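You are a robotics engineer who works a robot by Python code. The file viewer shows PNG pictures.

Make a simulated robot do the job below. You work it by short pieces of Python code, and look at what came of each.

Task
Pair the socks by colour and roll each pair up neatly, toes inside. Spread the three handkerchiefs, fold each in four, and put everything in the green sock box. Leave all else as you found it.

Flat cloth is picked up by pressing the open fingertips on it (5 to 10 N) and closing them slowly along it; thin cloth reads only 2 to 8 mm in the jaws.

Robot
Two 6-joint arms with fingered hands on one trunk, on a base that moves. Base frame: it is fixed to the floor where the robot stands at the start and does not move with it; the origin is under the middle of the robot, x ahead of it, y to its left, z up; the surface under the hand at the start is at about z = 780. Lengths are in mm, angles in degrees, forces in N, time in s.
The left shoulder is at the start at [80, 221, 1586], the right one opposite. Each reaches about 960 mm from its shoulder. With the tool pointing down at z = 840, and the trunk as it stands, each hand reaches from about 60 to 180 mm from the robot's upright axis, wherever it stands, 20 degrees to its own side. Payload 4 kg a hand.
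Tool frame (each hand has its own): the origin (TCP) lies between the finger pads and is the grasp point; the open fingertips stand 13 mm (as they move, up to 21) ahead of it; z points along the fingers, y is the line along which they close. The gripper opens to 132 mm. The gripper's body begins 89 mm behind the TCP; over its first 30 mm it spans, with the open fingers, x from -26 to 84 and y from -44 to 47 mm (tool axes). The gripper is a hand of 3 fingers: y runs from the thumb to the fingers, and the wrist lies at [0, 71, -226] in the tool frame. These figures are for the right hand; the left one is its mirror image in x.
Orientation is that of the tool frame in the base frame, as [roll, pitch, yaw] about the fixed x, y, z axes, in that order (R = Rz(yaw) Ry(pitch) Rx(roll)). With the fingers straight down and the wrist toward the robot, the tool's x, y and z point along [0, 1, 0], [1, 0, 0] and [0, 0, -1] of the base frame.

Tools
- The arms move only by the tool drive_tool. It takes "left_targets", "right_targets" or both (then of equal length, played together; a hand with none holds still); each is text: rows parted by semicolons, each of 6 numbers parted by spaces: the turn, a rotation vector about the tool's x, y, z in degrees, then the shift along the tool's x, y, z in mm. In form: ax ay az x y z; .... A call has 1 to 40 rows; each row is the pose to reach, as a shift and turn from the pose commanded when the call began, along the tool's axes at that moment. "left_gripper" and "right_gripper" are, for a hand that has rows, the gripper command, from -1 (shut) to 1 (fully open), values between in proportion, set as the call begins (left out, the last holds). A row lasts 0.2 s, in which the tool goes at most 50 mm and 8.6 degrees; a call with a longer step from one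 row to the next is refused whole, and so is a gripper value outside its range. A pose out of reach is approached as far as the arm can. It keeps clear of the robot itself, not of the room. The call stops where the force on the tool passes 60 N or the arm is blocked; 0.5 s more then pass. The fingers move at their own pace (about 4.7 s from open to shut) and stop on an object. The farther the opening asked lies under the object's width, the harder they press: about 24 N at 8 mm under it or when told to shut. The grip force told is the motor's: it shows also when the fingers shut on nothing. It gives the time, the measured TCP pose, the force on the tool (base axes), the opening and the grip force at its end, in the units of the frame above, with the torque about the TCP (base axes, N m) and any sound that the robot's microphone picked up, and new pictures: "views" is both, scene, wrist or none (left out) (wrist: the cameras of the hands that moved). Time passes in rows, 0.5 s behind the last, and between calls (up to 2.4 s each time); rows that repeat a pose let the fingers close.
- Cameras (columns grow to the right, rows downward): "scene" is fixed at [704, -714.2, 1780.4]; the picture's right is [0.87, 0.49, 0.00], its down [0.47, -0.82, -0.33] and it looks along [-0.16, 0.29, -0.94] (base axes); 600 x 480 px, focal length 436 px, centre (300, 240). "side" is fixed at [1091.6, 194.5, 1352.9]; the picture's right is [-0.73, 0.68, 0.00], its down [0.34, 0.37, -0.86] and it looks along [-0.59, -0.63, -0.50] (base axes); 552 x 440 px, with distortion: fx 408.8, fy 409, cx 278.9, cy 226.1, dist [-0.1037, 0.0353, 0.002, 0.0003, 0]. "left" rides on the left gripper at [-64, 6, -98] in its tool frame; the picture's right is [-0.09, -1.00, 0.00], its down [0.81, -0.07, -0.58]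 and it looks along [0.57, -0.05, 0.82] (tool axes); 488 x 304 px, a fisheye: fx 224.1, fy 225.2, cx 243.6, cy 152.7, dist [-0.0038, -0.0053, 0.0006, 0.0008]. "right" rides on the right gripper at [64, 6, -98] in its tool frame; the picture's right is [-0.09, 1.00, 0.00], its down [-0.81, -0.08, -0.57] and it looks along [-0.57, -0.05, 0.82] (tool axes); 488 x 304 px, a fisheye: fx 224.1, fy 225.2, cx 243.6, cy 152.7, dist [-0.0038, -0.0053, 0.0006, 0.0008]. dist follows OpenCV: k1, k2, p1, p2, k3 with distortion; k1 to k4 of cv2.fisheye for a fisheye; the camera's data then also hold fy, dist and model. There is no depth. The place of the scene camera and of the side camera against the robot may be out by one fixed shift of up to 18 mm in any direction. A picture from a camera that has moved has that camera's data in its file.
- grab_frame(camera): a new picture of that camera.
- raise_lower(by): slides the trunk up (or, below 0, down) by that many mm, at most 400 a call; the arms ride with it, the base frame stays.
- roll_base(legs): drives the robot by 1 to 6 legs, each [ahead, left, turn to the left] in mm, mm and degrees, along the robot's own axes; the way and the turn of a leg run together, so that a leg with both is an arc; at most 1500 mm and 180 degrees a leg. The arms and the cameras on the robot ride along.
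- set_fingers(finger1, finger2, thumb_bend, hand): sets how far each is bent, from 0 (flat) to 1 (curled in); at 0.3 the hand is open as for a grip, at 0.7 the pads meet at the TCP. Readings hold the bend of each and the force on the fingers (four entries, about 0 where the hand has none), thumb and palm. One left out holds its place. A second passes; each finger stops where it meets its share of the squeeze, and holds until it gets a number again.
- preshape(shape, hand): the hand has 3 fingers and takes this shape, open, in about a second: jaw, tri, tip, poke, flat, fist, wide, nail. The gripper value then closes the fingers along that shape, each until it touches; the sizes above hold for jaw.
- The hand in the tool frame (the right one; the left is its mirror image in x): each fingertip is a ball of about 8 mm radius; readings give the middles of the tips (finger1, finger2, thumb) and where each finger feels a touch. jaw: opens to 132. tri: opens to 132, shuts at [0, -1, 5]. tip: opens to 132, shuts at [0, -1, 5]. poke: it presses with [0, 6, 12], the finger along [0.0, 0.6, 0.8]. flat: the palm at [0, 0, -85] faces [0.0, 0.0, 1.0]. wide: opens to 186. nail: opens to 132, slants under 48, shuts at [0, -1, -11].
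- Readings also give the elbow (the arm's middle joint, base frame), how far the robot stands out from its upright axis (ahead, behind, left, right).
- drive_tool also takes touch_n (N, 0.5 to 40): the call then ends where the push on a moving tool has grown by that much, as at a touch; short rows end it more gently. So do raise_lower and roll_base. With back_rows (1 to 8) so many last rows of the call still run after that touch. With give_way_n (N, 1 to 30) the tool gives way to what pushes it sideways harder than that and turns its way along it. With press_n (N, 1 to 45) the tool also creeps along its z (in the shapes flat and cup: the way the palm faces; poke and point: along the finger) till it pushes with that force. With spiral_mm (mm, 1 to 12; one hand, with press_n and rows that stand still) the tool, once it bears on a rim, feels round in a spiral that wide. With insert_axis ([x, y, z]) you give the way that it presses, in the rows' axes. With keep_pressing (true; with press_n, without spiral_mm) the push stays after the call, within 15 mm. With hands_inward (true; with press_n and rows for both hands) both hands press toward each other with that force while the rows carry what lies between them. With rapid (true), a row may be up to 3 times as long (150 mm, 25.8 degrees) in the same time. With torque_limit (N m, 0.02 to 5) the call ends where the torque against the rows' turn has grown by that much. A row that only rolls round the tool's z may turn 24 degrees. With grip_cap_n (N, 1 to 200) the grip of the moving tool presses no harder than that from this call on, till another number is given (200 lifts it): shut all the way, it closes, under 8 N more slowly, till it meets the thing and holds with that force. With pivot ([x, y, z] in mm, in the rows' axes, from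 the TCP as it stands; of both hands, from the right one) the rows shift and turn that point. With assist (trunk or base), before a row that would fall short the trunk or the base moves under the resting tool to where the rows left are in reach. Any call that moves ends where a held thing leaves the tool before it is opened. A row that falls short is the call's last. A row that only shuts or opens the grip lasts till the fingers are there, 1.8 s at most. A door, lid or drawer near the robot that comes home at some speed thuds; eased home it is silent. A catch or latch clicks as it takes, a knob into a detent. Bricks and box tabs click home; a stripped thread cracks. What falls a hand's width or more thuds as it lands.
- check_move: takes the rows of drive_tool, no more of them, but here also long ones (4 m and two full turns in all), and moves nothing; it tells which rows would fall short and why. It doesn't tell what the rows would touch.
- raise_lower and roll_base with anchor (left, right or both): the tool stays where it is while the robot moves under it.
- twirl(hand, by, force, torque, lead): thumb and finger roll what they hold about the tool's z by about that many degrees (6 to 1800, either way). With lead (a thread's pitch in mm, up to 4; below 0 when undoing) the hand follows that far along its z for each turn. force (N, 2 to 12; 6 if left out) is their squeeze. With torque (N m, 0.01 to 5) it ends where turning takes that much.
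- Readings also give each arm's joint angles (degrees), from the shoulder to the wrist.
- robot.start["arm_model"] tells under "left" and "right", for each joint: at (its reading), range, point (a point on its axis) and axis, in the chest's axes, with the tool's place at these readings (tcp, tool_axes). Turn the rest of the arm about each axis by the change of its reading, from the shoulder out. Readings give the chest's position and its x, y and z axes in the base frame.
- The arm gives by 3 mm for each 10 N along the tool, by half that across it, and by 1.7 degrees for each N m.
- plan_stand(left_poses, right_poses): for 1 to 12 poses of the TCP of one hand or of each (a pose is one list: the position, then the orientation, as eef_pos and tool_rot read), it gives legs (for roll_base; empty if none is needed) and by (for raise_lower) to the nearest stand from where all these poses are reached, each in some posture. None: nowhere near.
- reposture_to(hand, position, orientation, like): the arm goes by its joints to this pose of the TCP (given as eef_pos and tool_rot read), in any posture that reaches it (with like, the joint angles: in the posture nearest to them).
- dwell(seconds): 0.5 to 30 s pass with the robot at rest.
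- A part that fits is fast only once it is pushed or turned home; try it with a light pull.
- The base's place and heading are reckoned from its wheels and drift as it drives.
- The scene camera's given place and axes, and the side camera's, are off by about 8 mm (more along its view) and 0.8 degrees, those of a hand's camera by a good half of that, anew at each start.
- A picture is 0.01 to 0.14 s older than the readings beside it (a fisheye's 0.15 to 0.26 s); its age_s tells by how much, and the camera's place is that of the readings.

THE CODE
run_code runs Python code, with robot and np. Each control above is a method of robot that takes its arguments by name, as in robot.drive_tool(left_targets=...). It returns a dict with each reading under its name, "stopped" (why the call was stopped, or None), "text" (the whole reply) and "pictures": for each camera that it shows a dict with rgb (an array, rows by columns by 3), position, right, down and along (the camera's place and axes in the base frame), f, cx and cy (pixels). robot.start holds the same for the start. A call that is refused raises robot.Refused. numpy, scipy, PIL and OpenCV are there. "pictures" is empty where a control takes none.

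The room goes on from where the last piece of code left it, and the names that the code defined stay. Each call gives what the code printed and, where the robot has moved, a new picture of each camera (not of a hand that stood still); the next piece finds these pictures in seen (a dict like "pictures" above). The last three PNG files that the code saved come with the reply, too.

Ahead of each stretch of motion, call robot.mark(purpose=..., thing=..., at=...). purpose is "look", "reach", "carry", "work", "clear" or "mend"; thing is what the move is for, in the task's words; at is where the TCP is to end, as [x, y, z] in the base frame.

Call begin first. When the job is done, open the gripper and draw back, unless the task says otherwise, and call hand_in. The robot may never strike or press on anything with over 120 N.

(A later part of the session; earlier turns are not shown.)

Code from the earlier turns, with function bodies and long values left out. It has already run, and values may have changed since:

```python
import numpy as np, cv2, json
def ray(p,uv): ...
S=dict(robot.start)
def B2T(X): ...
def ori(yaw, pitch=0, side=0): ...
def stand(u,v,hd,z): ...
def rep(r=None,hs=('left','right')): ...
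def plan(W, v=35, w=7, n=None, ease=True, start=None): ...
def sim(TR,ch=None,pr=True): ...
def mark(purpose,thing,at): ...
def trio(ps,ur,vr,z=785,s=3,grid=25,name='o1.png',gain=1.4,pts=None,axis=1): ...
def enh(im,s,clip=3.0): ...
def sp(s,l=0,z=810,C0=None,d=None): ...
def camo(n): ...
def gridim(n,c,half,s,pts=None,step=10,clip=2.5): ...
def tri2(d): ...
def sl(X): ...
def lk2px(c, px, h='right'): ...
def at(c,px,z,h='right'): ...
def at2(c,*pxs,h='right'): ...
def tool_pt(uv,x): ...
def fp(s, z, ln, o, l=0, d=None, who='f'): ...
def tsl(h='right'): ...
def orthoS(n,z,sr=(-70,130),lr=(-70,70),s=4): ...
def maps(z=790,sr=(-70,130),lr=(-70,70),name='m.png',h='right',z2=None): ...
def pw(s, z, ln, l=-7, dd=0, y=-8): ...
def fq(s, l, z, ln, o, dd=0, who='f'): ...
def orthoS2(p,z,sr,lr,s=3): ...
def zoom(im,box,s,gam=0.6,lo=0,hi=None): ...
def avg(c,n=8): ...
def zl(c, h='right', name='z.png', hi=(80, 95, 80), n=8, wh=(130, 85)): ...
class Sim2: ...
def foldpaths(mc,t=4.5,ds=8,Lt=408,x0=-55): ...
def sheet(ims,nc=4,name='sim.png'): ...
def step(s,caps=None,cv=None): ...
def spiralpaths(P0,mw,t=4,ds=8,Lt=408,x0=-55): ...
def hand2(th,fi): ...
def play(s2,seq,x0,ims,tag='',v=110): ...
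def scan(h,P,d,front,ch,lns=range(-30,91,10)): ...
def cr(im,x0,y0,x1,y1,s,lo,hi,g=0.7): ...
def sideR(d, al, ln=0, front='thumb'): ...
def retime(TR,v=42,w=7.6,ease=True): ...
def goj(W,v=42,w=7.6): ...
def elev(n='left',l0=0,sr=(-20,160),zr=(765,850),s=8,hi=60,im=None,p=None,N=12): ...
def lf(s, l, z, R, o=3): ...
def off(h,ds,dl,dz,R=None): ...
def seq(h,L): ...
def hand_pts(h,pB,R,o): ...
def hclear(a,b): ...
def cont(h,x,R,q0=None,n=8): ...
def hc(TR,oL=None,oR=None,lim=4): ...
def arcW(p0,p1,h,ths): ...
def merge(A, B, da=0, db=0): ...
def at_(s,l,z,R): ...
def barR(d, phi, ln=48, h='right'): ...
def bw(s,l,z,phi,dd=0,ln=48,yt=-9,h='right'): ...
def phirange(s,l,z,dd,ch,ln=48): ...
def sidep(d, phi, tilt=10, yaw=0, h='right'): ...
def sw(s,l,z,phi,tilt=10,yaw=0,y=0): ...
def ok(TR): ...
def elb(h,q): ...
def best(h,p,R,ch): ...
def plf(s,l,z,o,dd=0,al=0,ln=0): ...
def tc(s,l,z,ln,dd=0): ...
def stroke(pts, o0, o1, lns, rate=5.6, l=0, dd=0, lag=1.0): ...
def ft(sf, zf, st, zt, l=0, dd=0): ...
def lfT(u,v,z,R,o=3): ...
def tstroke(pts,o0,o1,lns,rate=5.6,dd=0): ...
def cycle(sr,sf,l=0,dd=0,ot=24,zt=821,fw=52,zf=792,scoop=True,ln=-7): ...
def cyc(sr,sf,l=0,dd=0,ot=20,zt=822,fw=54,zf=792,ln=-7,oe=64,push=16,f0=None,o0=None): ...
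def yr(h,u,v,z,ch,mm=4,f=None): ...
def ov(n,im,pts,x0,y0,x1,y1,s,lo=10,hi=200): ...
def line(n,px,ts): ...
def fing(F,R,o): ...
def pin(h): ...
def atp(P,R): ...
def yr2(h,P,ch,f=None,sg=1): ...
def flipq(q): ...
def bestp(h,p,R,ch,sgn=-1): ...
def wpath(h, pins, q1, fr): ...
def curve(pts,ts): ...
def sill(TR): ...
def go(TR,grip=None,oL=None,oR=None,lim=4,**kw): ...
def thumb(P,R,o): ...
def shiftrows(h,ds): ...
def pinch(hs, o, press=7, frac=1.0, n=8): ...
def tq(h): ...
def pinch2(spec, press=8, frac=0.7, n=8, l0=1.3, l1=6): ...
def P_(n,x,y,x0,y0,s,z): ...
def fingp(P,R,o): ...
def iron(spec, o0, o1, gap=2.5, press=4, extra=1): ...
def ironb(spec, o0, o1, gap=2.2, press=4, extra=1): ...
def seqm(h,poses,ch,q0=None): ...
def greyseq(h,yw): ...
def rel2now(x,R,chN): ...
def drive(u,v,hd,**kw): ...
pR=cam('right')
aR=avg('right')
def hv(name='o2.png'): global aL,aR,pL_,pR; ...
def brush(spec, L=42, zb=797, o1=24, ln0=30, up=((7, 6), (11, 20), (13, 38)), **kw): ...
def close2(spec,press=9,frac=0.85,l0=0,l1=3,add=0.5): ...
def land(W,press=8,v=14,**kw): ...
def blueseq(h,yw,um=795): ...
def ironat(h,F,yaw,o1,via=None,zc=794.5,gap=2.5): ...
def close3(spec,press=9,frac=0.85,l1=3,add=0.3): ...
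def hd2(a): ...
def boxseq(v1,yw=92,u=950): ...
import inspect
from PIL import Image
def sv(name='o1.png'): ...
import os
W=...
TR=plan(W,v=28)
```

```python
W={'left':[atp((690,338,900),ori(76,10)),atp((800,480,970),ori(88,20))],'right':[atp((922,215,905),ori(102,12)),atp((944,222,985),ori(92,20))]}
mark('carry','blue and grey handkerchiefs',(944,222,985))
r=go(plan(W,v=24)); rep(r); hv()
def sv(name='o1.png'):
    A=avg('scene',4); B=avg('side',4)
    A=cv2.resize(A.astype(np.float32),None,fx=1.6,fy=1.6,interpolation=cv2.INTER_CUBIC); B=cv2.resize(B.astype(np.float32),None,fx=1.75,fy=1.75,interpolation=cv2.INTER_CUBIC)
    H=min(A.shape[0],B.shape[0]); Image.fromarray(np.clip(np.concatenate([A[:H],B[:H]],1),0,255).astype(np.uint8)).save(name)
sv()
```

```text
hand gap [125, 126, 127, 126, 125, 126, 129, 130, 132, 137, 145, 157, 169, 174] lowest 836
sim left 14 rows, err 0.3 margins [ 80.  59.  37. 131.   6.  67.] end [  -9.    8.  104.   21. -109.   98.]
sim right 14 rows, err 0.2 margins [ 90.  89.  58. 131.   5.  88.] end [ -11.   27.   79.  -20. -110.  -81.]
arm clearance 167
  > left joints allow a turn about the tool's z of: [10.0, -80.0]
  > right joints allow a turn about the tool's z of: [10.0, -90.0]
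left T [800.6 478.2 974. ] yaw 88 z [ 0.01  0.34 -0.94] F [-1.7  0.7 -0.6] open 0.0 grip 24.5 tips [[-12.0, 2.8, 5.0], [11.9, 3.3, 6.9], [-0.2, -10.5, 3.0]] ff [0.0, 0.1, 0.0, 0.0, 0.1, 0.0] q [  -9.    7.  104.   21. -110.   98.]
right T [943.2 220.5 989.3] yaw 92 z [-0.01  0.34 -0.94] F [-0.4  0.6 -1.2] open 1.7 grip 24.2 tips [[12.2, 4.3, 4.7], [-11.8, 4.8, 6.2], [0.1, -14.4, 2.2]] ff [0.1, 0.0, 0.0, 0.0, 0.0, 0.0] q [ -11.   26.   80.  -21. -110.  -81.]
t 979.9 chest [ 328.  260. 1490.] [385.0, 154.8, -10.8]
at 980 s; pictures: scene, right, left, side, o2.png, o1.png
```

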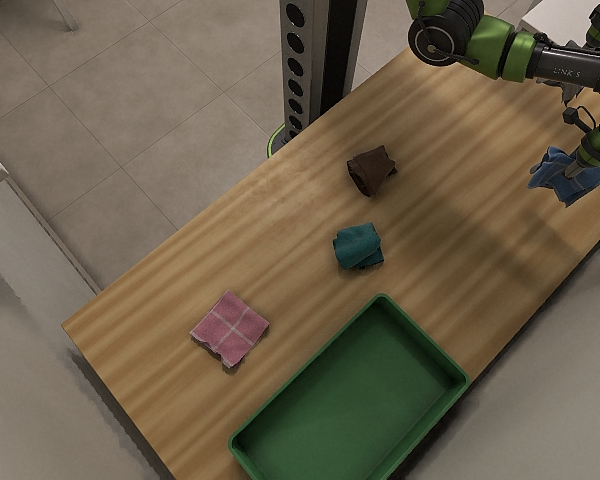

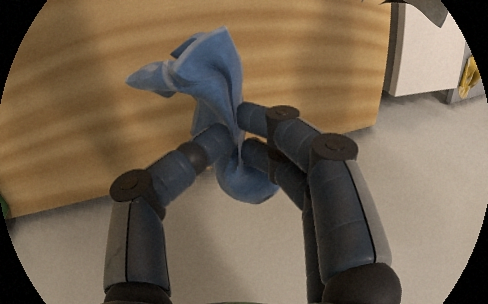

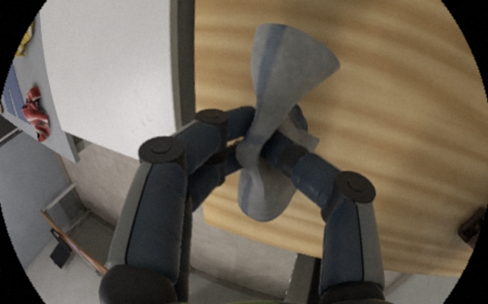

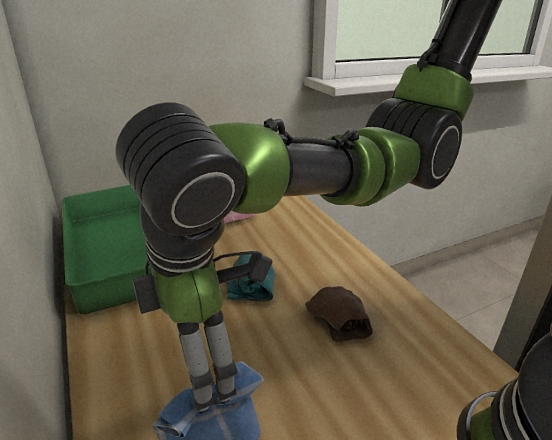

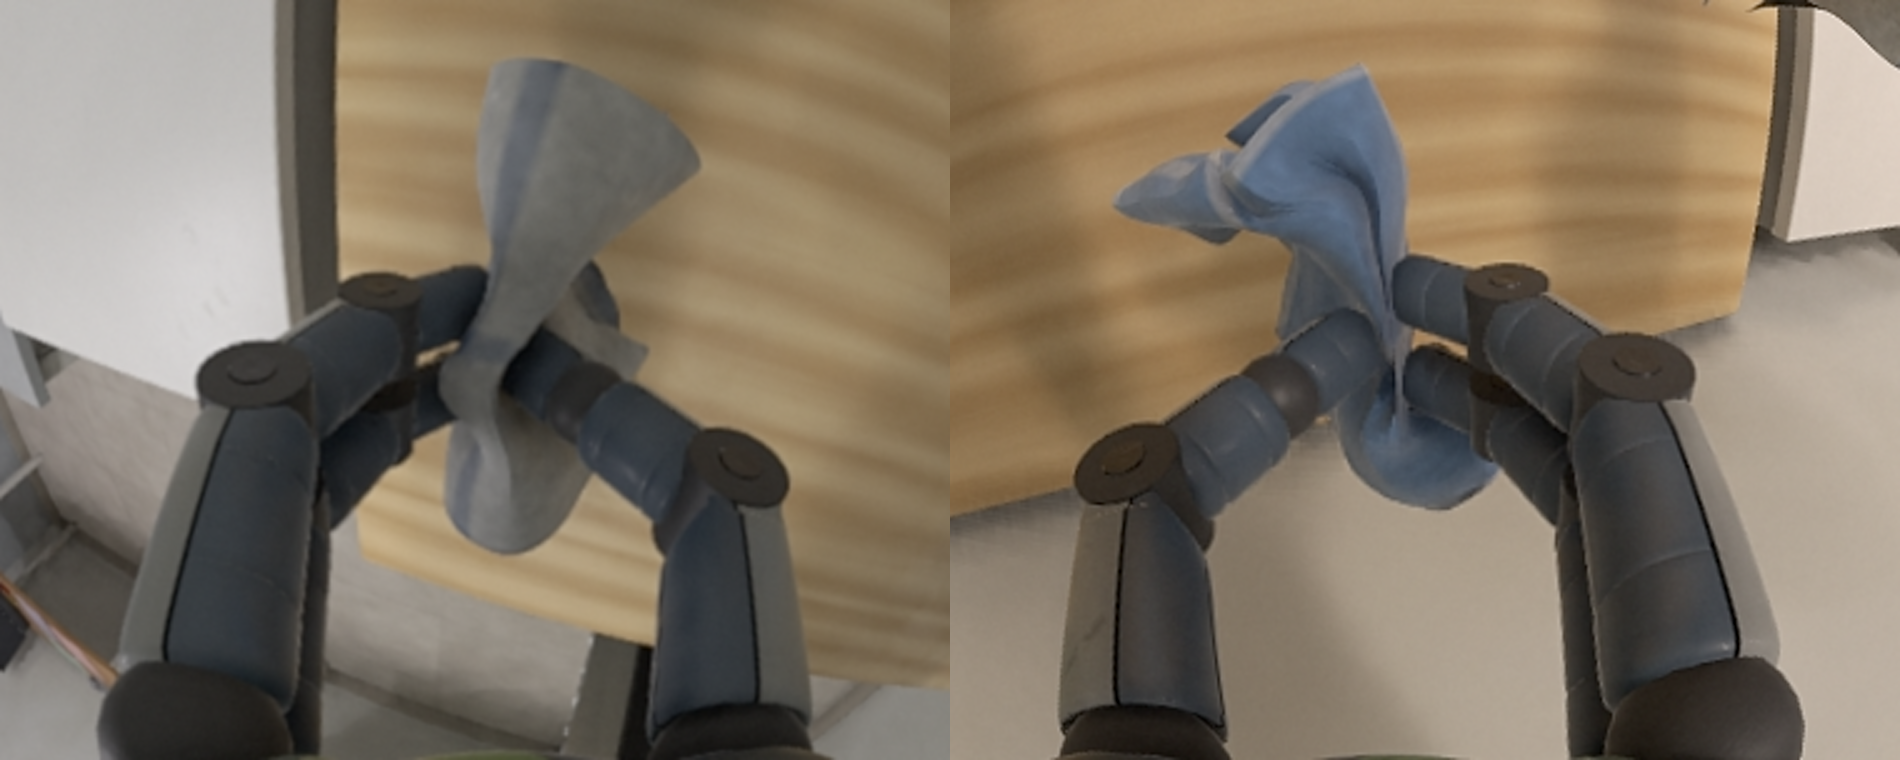

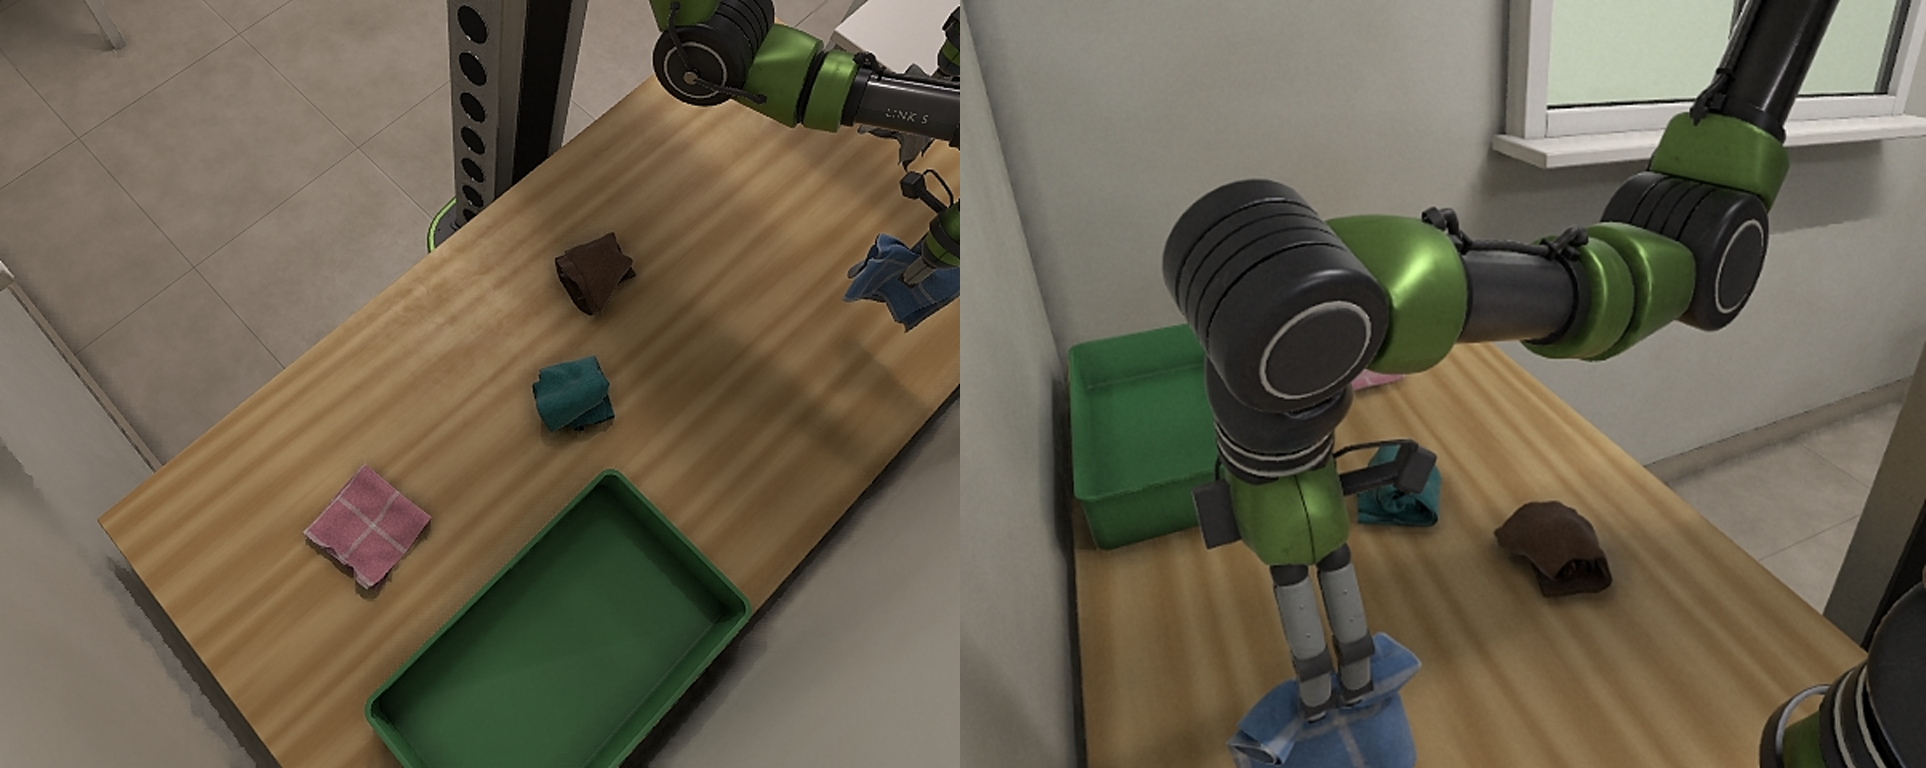

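```python
mark('carry','blue handkerchief to the sock box',(948,-340,989))
r=drive(333,-300,6); rep(r); hv(); sv()
```

```text
left T [812.3 -86.1 973.4] yaw 88 z [ 0.01  0.34 -0.94] F [-1.2  0.3 -0.5] open 0.0 grip 23.9 tips [[-12.0, 2.8, 5.0], [11.9, 3.3, 6.9], [-0.2, -10.5, 3.0]] ff [0.1, 0.1, 0.0, 0.0, 0.0, 0.1] q [  -9.    7.  104.   21. -110.   98.]
right T [ 954.5 -343.9  989.2] yaw 92 z [-0.01  0.34 -0.94] F [-0.8  0.6 -1.3] open 1.7 grip 23.9 tips [[12.2, 4.3, 4.7], [-11.8, 4.8, 6.2], [0.1, -14.4, 2.2]] ff [0.0, 0.1, 0.0, 0.0, 0.0, 0.1] q [ -11.   26.   80.  -21. -110.  -81.]
t 983.5 chest [ 339. -303. 1490.] [235.3, -390.1, -10.7]
at 984 s; pictures: scene, right, left, side, o2.png, o1.png
```

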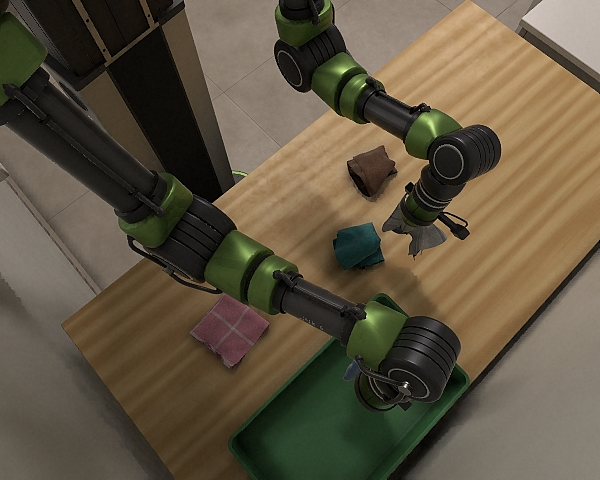

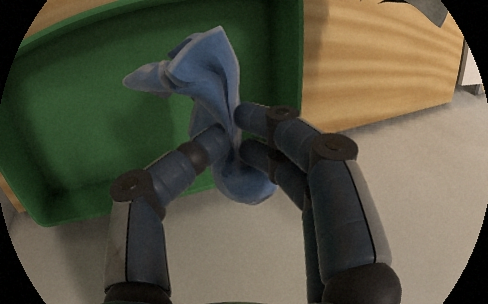

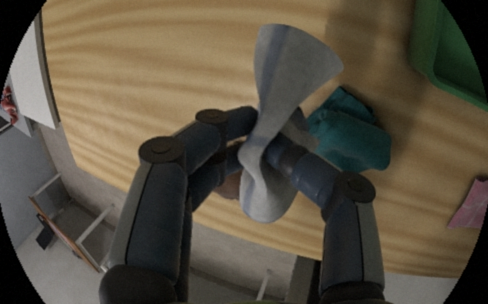

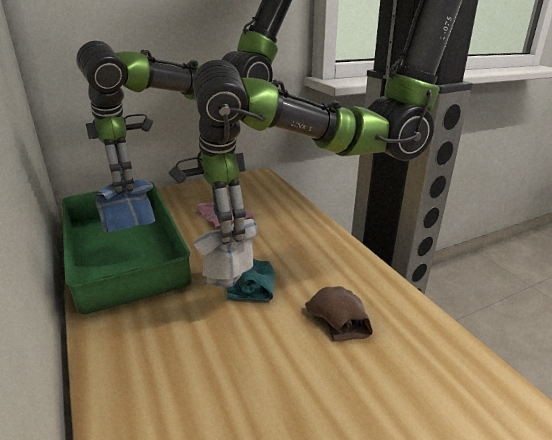

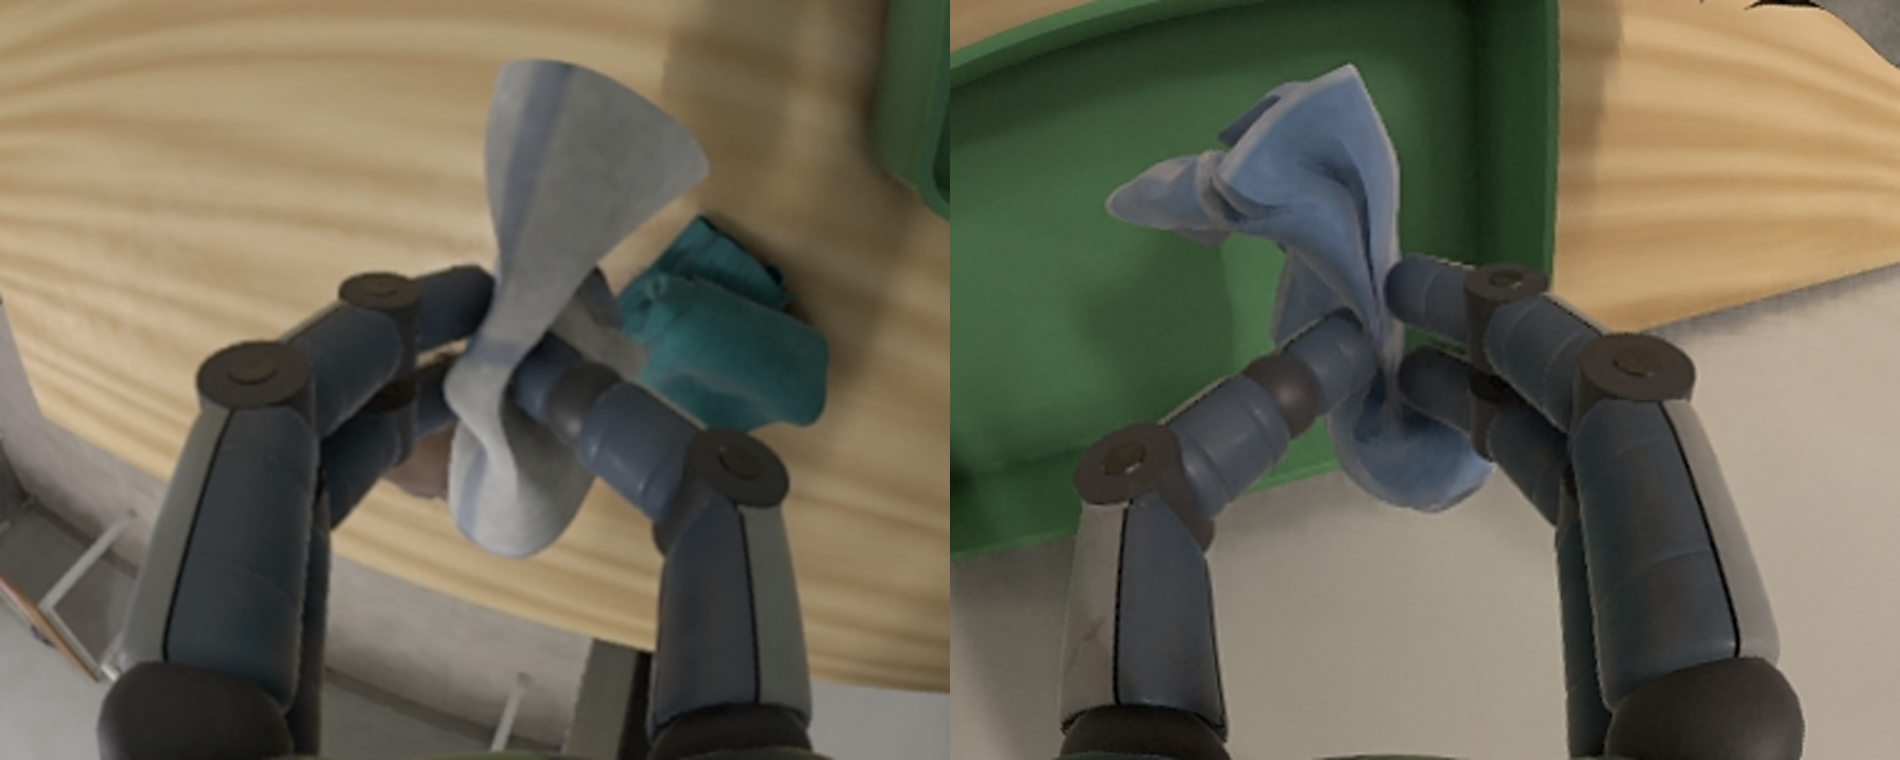

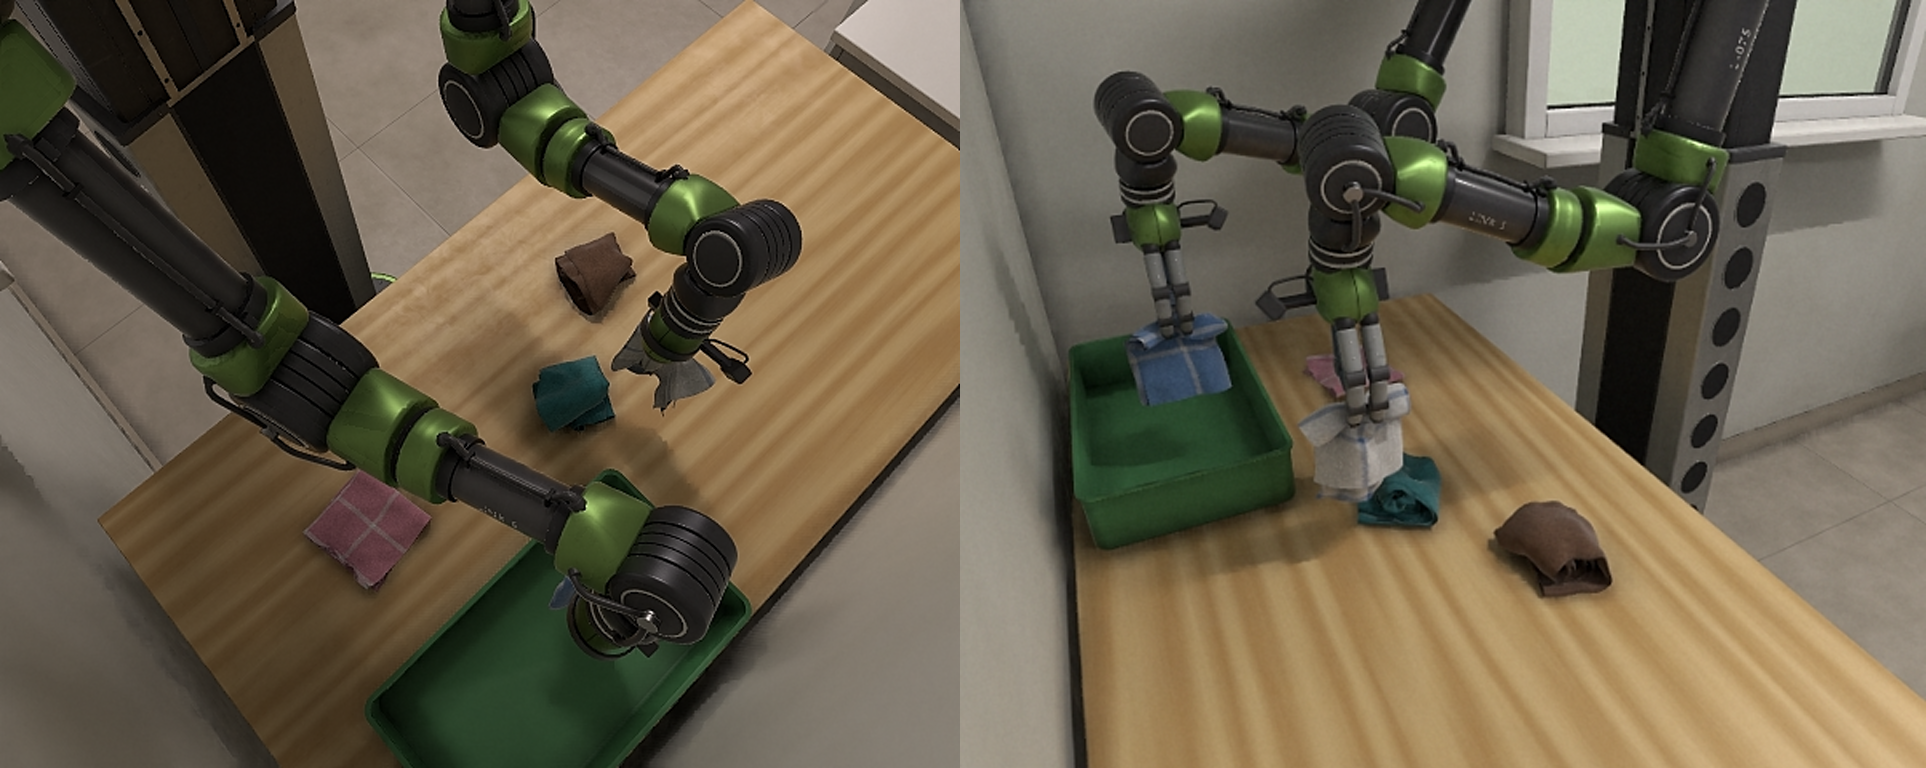

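```python
trio([dict(pR,rgb=aR),dict(camo('scene'),rgb=avg('scene'))],(800,1130),(-680,-170),z=860,s=1.8,grid=50,name='o1.png',gain=1.8)
B=avg('side',10); Image.fromarray(cr(B,60,150,290,320,7,0,230,0.7)).save('o3.png')
```

```text
at 984 s; pictures: o1.png, o3.png
```

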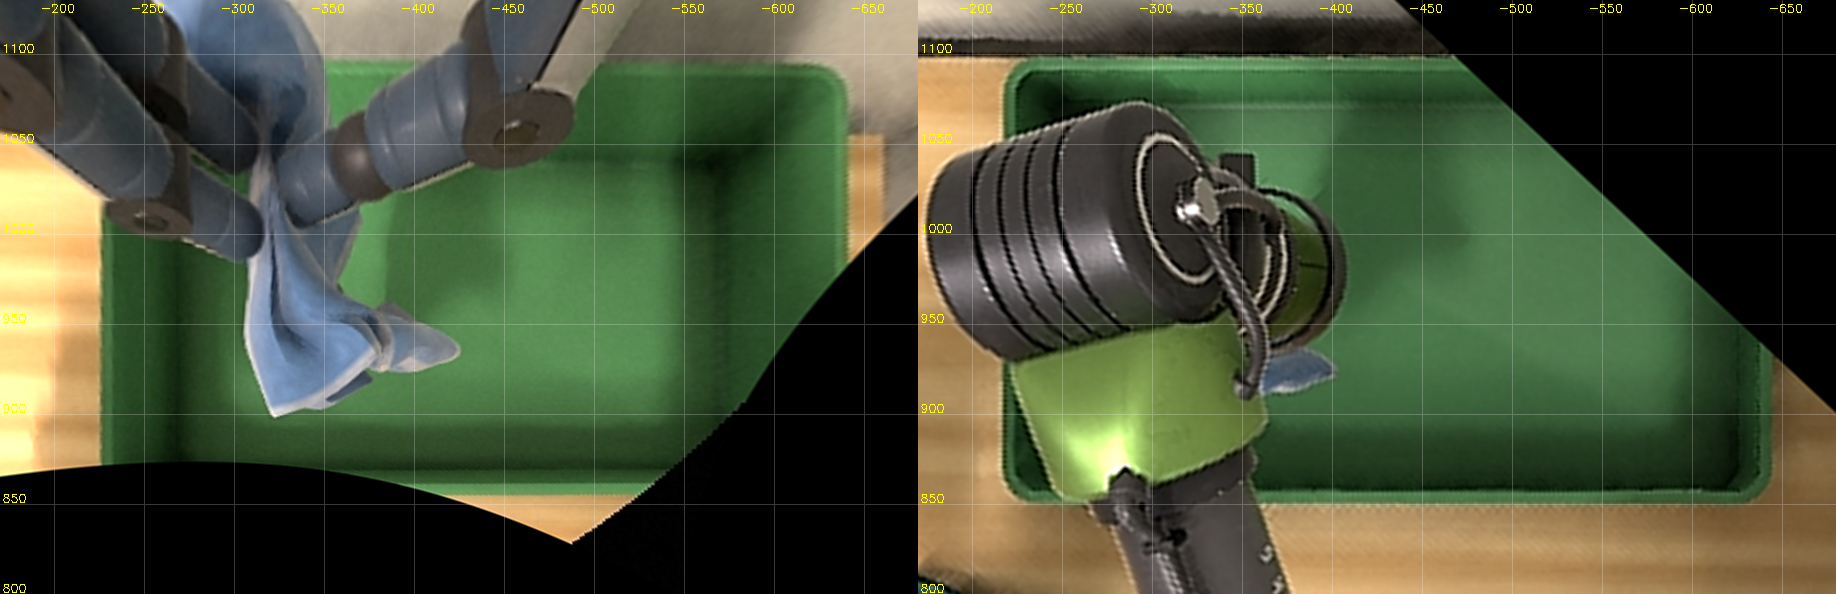

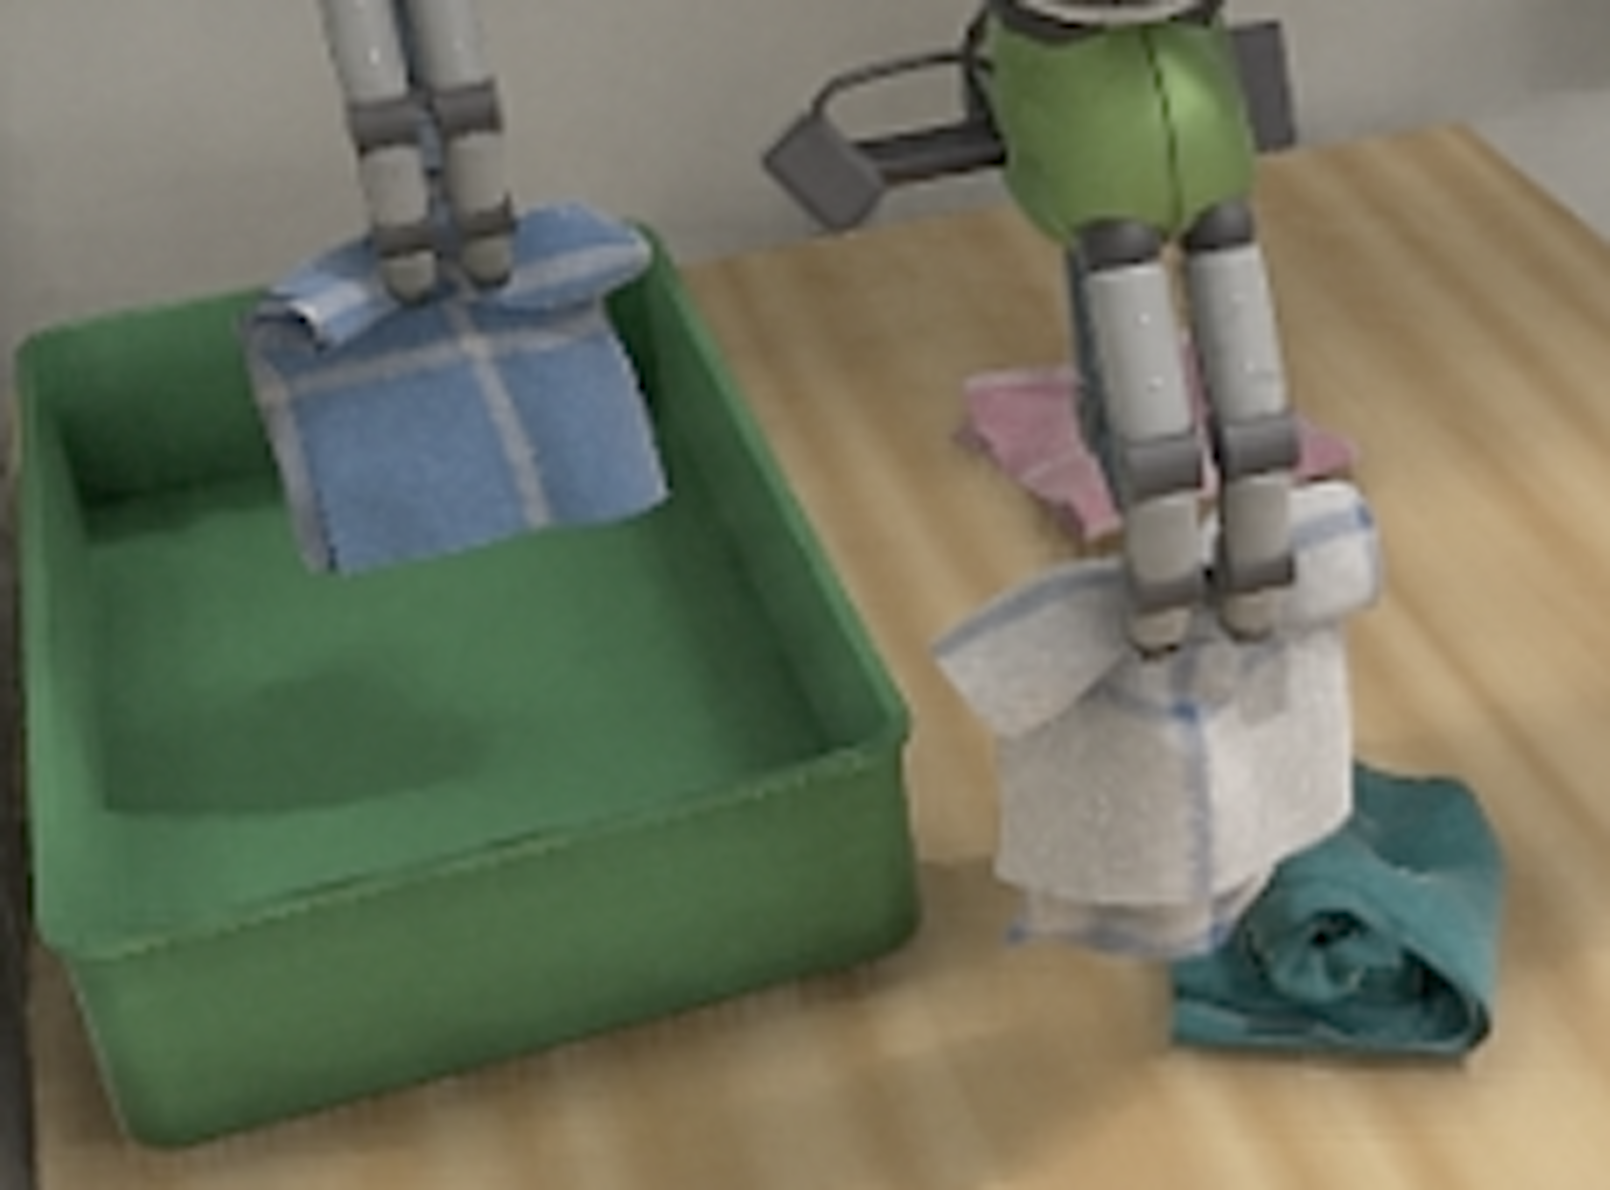

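```python
OFF=np.array([0,-11,0.])
import types
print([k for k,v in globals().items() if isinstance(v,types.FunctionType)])
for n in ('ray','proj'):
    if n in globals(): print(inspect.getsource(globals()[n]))
```

```text
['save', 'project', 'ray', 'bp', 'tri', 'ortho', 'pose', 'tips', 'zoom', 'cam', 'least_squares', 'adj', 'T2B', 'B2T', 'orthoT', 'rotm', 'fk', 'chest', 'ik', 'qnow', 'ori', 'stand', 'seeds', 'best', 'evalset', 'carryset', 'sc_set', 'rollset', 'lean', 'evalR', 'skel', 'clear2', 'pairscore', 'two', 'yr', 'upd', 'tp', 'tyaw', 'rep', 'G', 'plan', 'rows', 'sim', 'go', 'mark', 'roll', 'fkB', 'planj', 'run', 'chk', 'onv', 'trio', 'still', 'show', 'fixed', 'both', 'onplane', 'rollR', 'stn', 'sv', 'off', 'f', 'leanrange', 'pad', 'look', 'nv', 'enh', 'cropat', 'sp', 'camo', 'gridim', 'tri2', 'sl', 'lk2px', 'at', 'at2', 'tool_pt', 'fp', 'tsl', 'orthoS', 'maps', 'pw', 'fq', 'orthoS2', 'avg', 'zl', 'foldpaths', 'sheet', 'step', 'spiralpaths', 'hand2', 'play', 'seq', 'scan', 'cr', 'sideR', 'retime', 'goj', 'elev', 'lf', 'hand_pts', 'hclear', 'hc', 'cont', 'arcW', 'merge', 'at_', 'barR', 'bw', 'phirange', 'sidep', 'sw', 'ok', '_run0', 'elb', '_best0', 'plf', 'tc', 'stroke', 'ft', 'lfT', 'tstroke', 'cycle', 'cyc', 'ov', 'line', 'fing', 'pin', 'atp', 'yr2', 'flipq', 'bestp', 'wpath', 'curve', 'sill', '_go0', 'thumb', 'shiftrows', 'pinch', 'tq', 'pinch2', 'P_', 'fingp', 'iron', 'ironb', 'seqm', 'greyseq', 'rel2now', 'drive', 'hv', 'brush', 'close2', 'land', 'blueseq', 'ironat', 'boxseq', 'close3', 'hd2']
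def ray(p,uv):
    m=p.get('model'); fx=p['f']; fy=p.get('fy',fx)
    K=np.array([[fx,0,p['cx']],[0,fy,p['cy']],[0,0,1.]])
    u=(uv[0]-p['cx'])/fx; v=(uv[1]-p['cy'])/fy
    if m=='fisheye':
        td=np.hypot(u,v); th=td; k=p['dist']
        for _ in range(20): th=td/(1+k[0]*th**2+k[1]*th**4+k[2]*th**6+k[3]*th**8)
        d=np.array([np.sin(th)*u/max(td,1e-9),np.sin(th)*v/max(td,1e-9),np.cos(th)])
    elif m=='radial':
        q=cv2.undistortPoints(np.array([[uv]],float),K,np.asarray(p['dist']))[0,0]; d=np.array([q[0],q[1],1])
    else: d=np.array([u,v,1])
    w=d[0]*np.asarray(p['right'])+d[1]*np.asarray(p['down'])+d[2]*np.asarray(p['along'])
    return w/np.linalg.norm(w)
at 984 s; pictures: none, as the robot has not moved
```

```python
def onV(p,px,v):
    o=B2T(p['position']); d=B2T(ray(p,px)); return (o+d*(v-o[1])/d[1]).round(1)
ps=camo('side')
for nm,(x,y) in dict(tipmid=(450,292),bl=(320,572),br=(665,495),tl=(245,320),tr=(650,255)).items():
    print(nm,[onV(ps,(60+x/7-.43,150+y/7-.43),v) for v in (-335,-350,-370)])
for nm,(x,y) in dict(tipmid=(1200,645),bl=(1010,938),bl2=(1000,880),br=(1350,810),bm=(1200,950)).items():
    print(nm,[onV(ps,(60+x/7-.43,150+y/7-.43),v) for v in (-78,-95,-115)])
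```

```text
tipmid [array([ 955.7, -335. ,  981.1]), array([ 954.9, -350. ,  974.5]), array([ 953.8, -370. ,  965.7])]
bl [array([1009.4, -335. ,  898.7]), array([1009.5, -350. ,  890.6]), array([1009.7, -370. ,  879.8])]
br [array([ 903.8, -335. ,  899.2]), array([ 902. , -350. ,  891.1]), array([ 899.6, -370. ,  880.3])]
tl [array([1013.4, -335. ,  984.6]), array([1013.6, -350. ,  978.1]), array([1013.9, -370. ,  969.4])]
tr [array([ 896.5, -335. ,  980.7]), array([ 894.6, -350. ,  974.1]), array([ 892. , -370. ,  965.3])]
tipmid [array([815.5, -78. , 966.5]), array([809.8, -95. , 955.1]), array([ 803.2, -115. ,  941.8])]
bl [array([870.2, -78. , 895.2]), array([866.2, -95. , 881.7]), array([ 861.5, -115. ,  865.8])]
bl2 [array([871. , -78. , 913.5]), array([867. , -95. , 900.5]), array([ 862.4, -115. ,  885.3])]
br [array([777.9, -78. , 905.5]), array([771.1, -95. , 892.3]), array([ 763.1, -115. ,  876.7])]
bm [array([821. , -78. , 874.5]), array([815.6, -95. , 860.3]), array([ 809.1, -115. ,  843.7])]
at 984 s; pictures: none, as the robot has not moved
```

```python
W={'right':[atp((957,-330,915),ori(91,28)),atp((957,-338,880),ori(91,30)),atp((957,-375,864),ori(91,30)),atp((957,-415,849),ori(91,30))]}
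mark('carry','blue handkerchief into the sock box',(957,-472,808))
r=go(plan(W,v=13)); rep(r,['right']); hv()
B=avg('side',6); Image.fromarray(cr(B,50,150,230,290,7,0,230,0.7)).save('o3.png')
```

```text
hand gap [172, 171, 172, 174, 177, 180, 185, 189, 195, 201, 207, 217, 228, 237, 247, 257, 265, 269] lowest 835
sim right 18 rows, err 0.3 margins [ 96.  90.  57. 144.   6.  87.] end [  1.  24.  59. -10. -84. -85.]
arm clearance 255
  > right joints allow a turn about the tool's z of: [60.0, -80.0]
right T [ 957.2 -418.4  852.4] yaw 91 z [-0.    0.5  -0.87] F [-0.4  1.2 -1.1] open 1.7 grip 23.9 tips [[11.8, 3.3, 6.1], [-11.8, 4.8, 6.2], [0.1, -14.4, 2.2]] ff [0.0, 0.0, 0.0, 0.0, 0.0, 0.0] q [  1.  23.  60. -10. -84. -84.]
t 988.1 chest [ 339. -305. 1490.] [235.2, -390.4, -10.7]
at 988 s; pictures: scene, right, side, o2.png, o3.png
```

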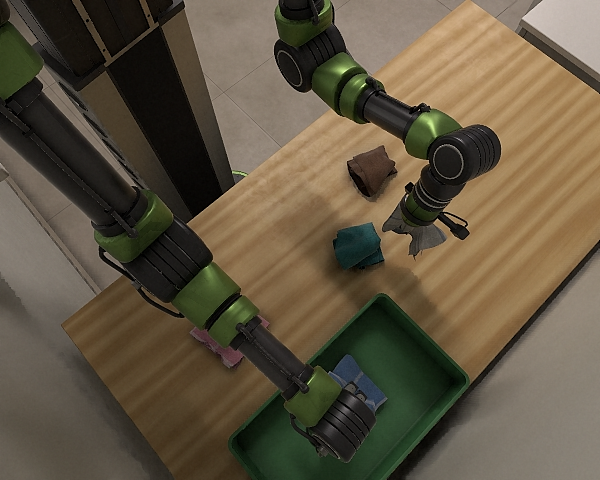

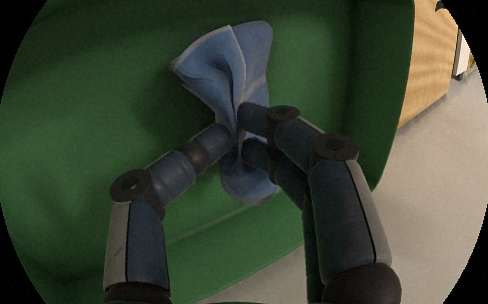

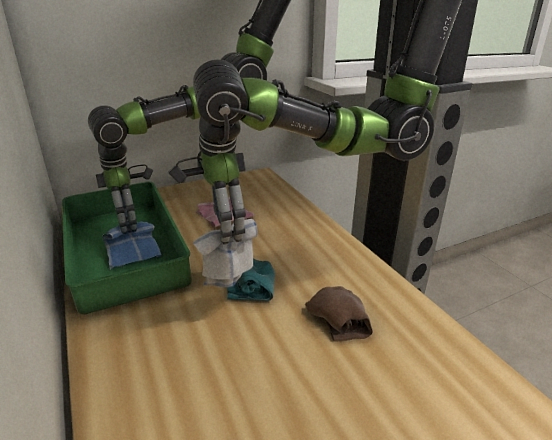

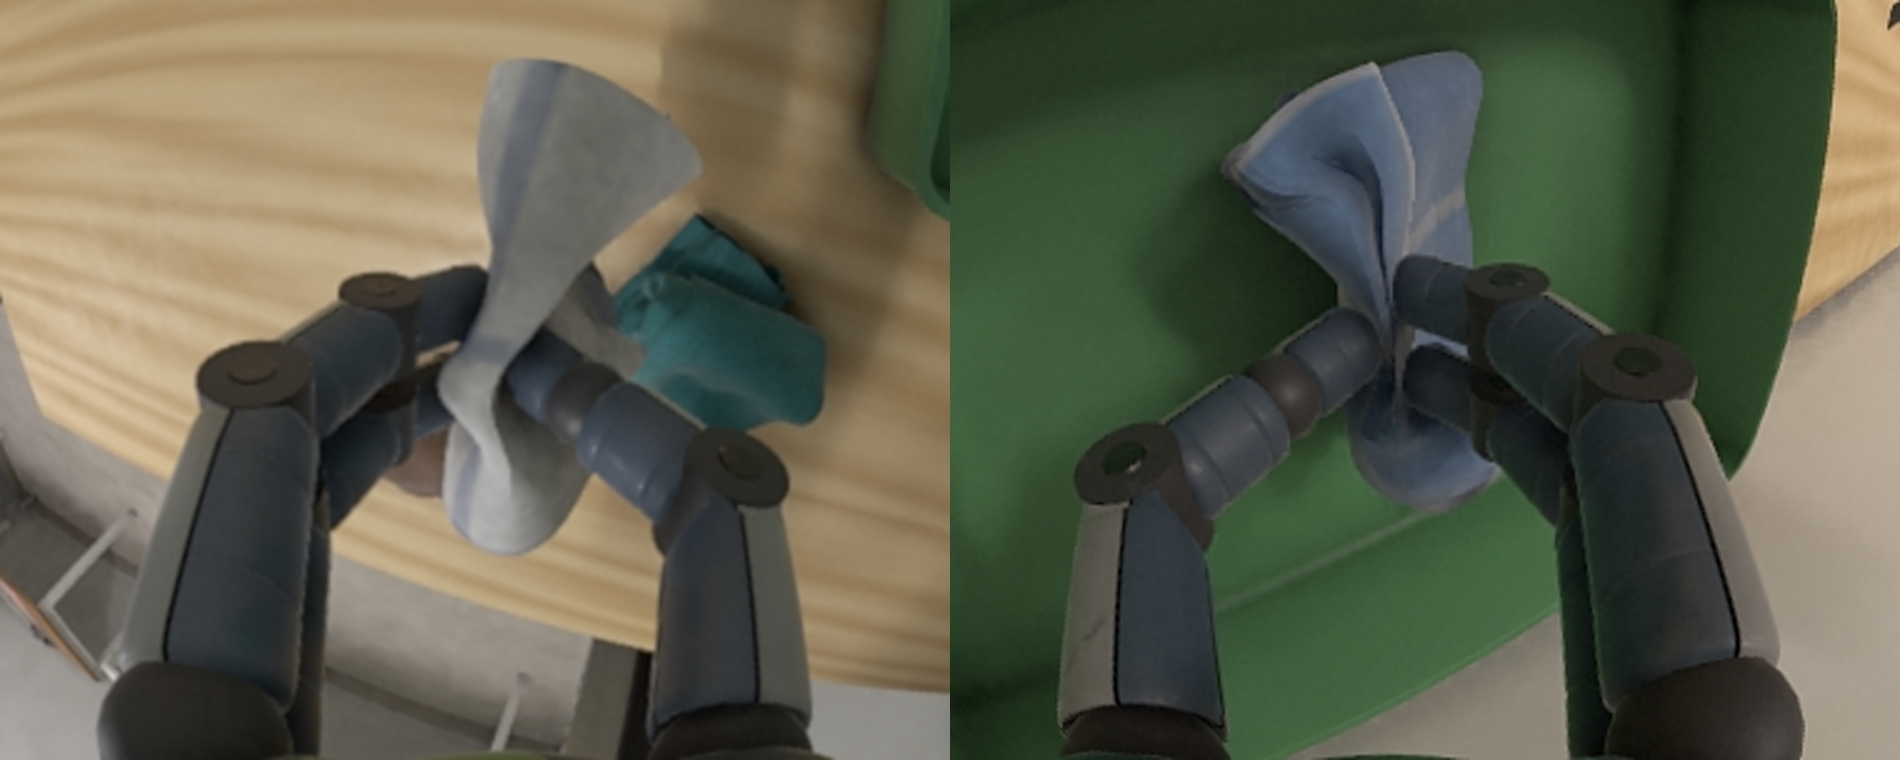

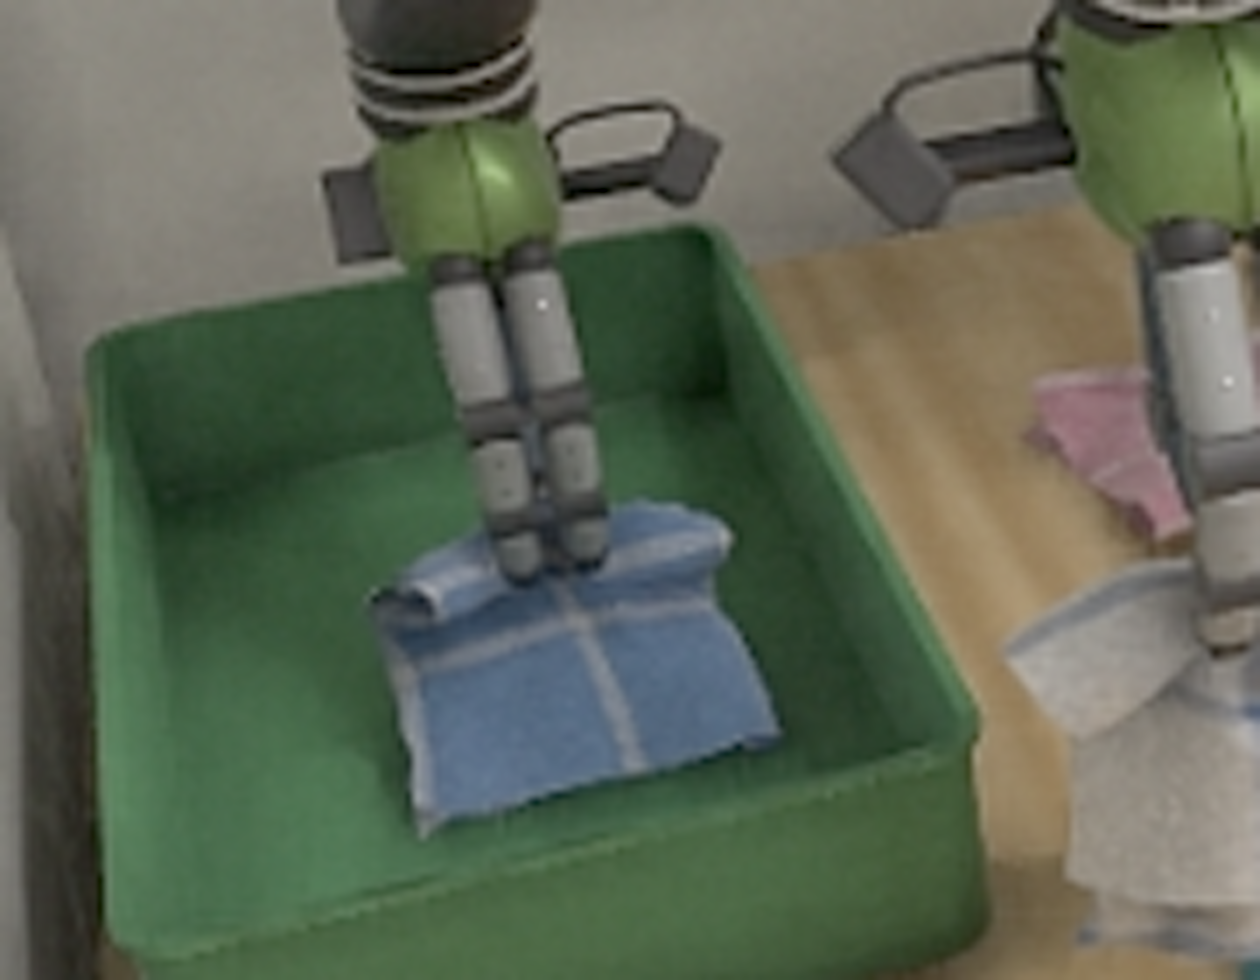

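```python
aR=avg('right',14)
Image.fromarray(cr(aR,140,0,320,220,5,0,140,0.8)).save('o1.png')
trio([dict(pR,rgb=aR),dict(camo('scene'),rgb=avg('scene')),dict(camo('side'),rgb=avg('side'))],(870,1050),(-480,-300),z=786,s=3.5,grid=25,name='o3.png',gain=1.8)
```

```text
at 988 s; pictures: o1.png, o3.png
```

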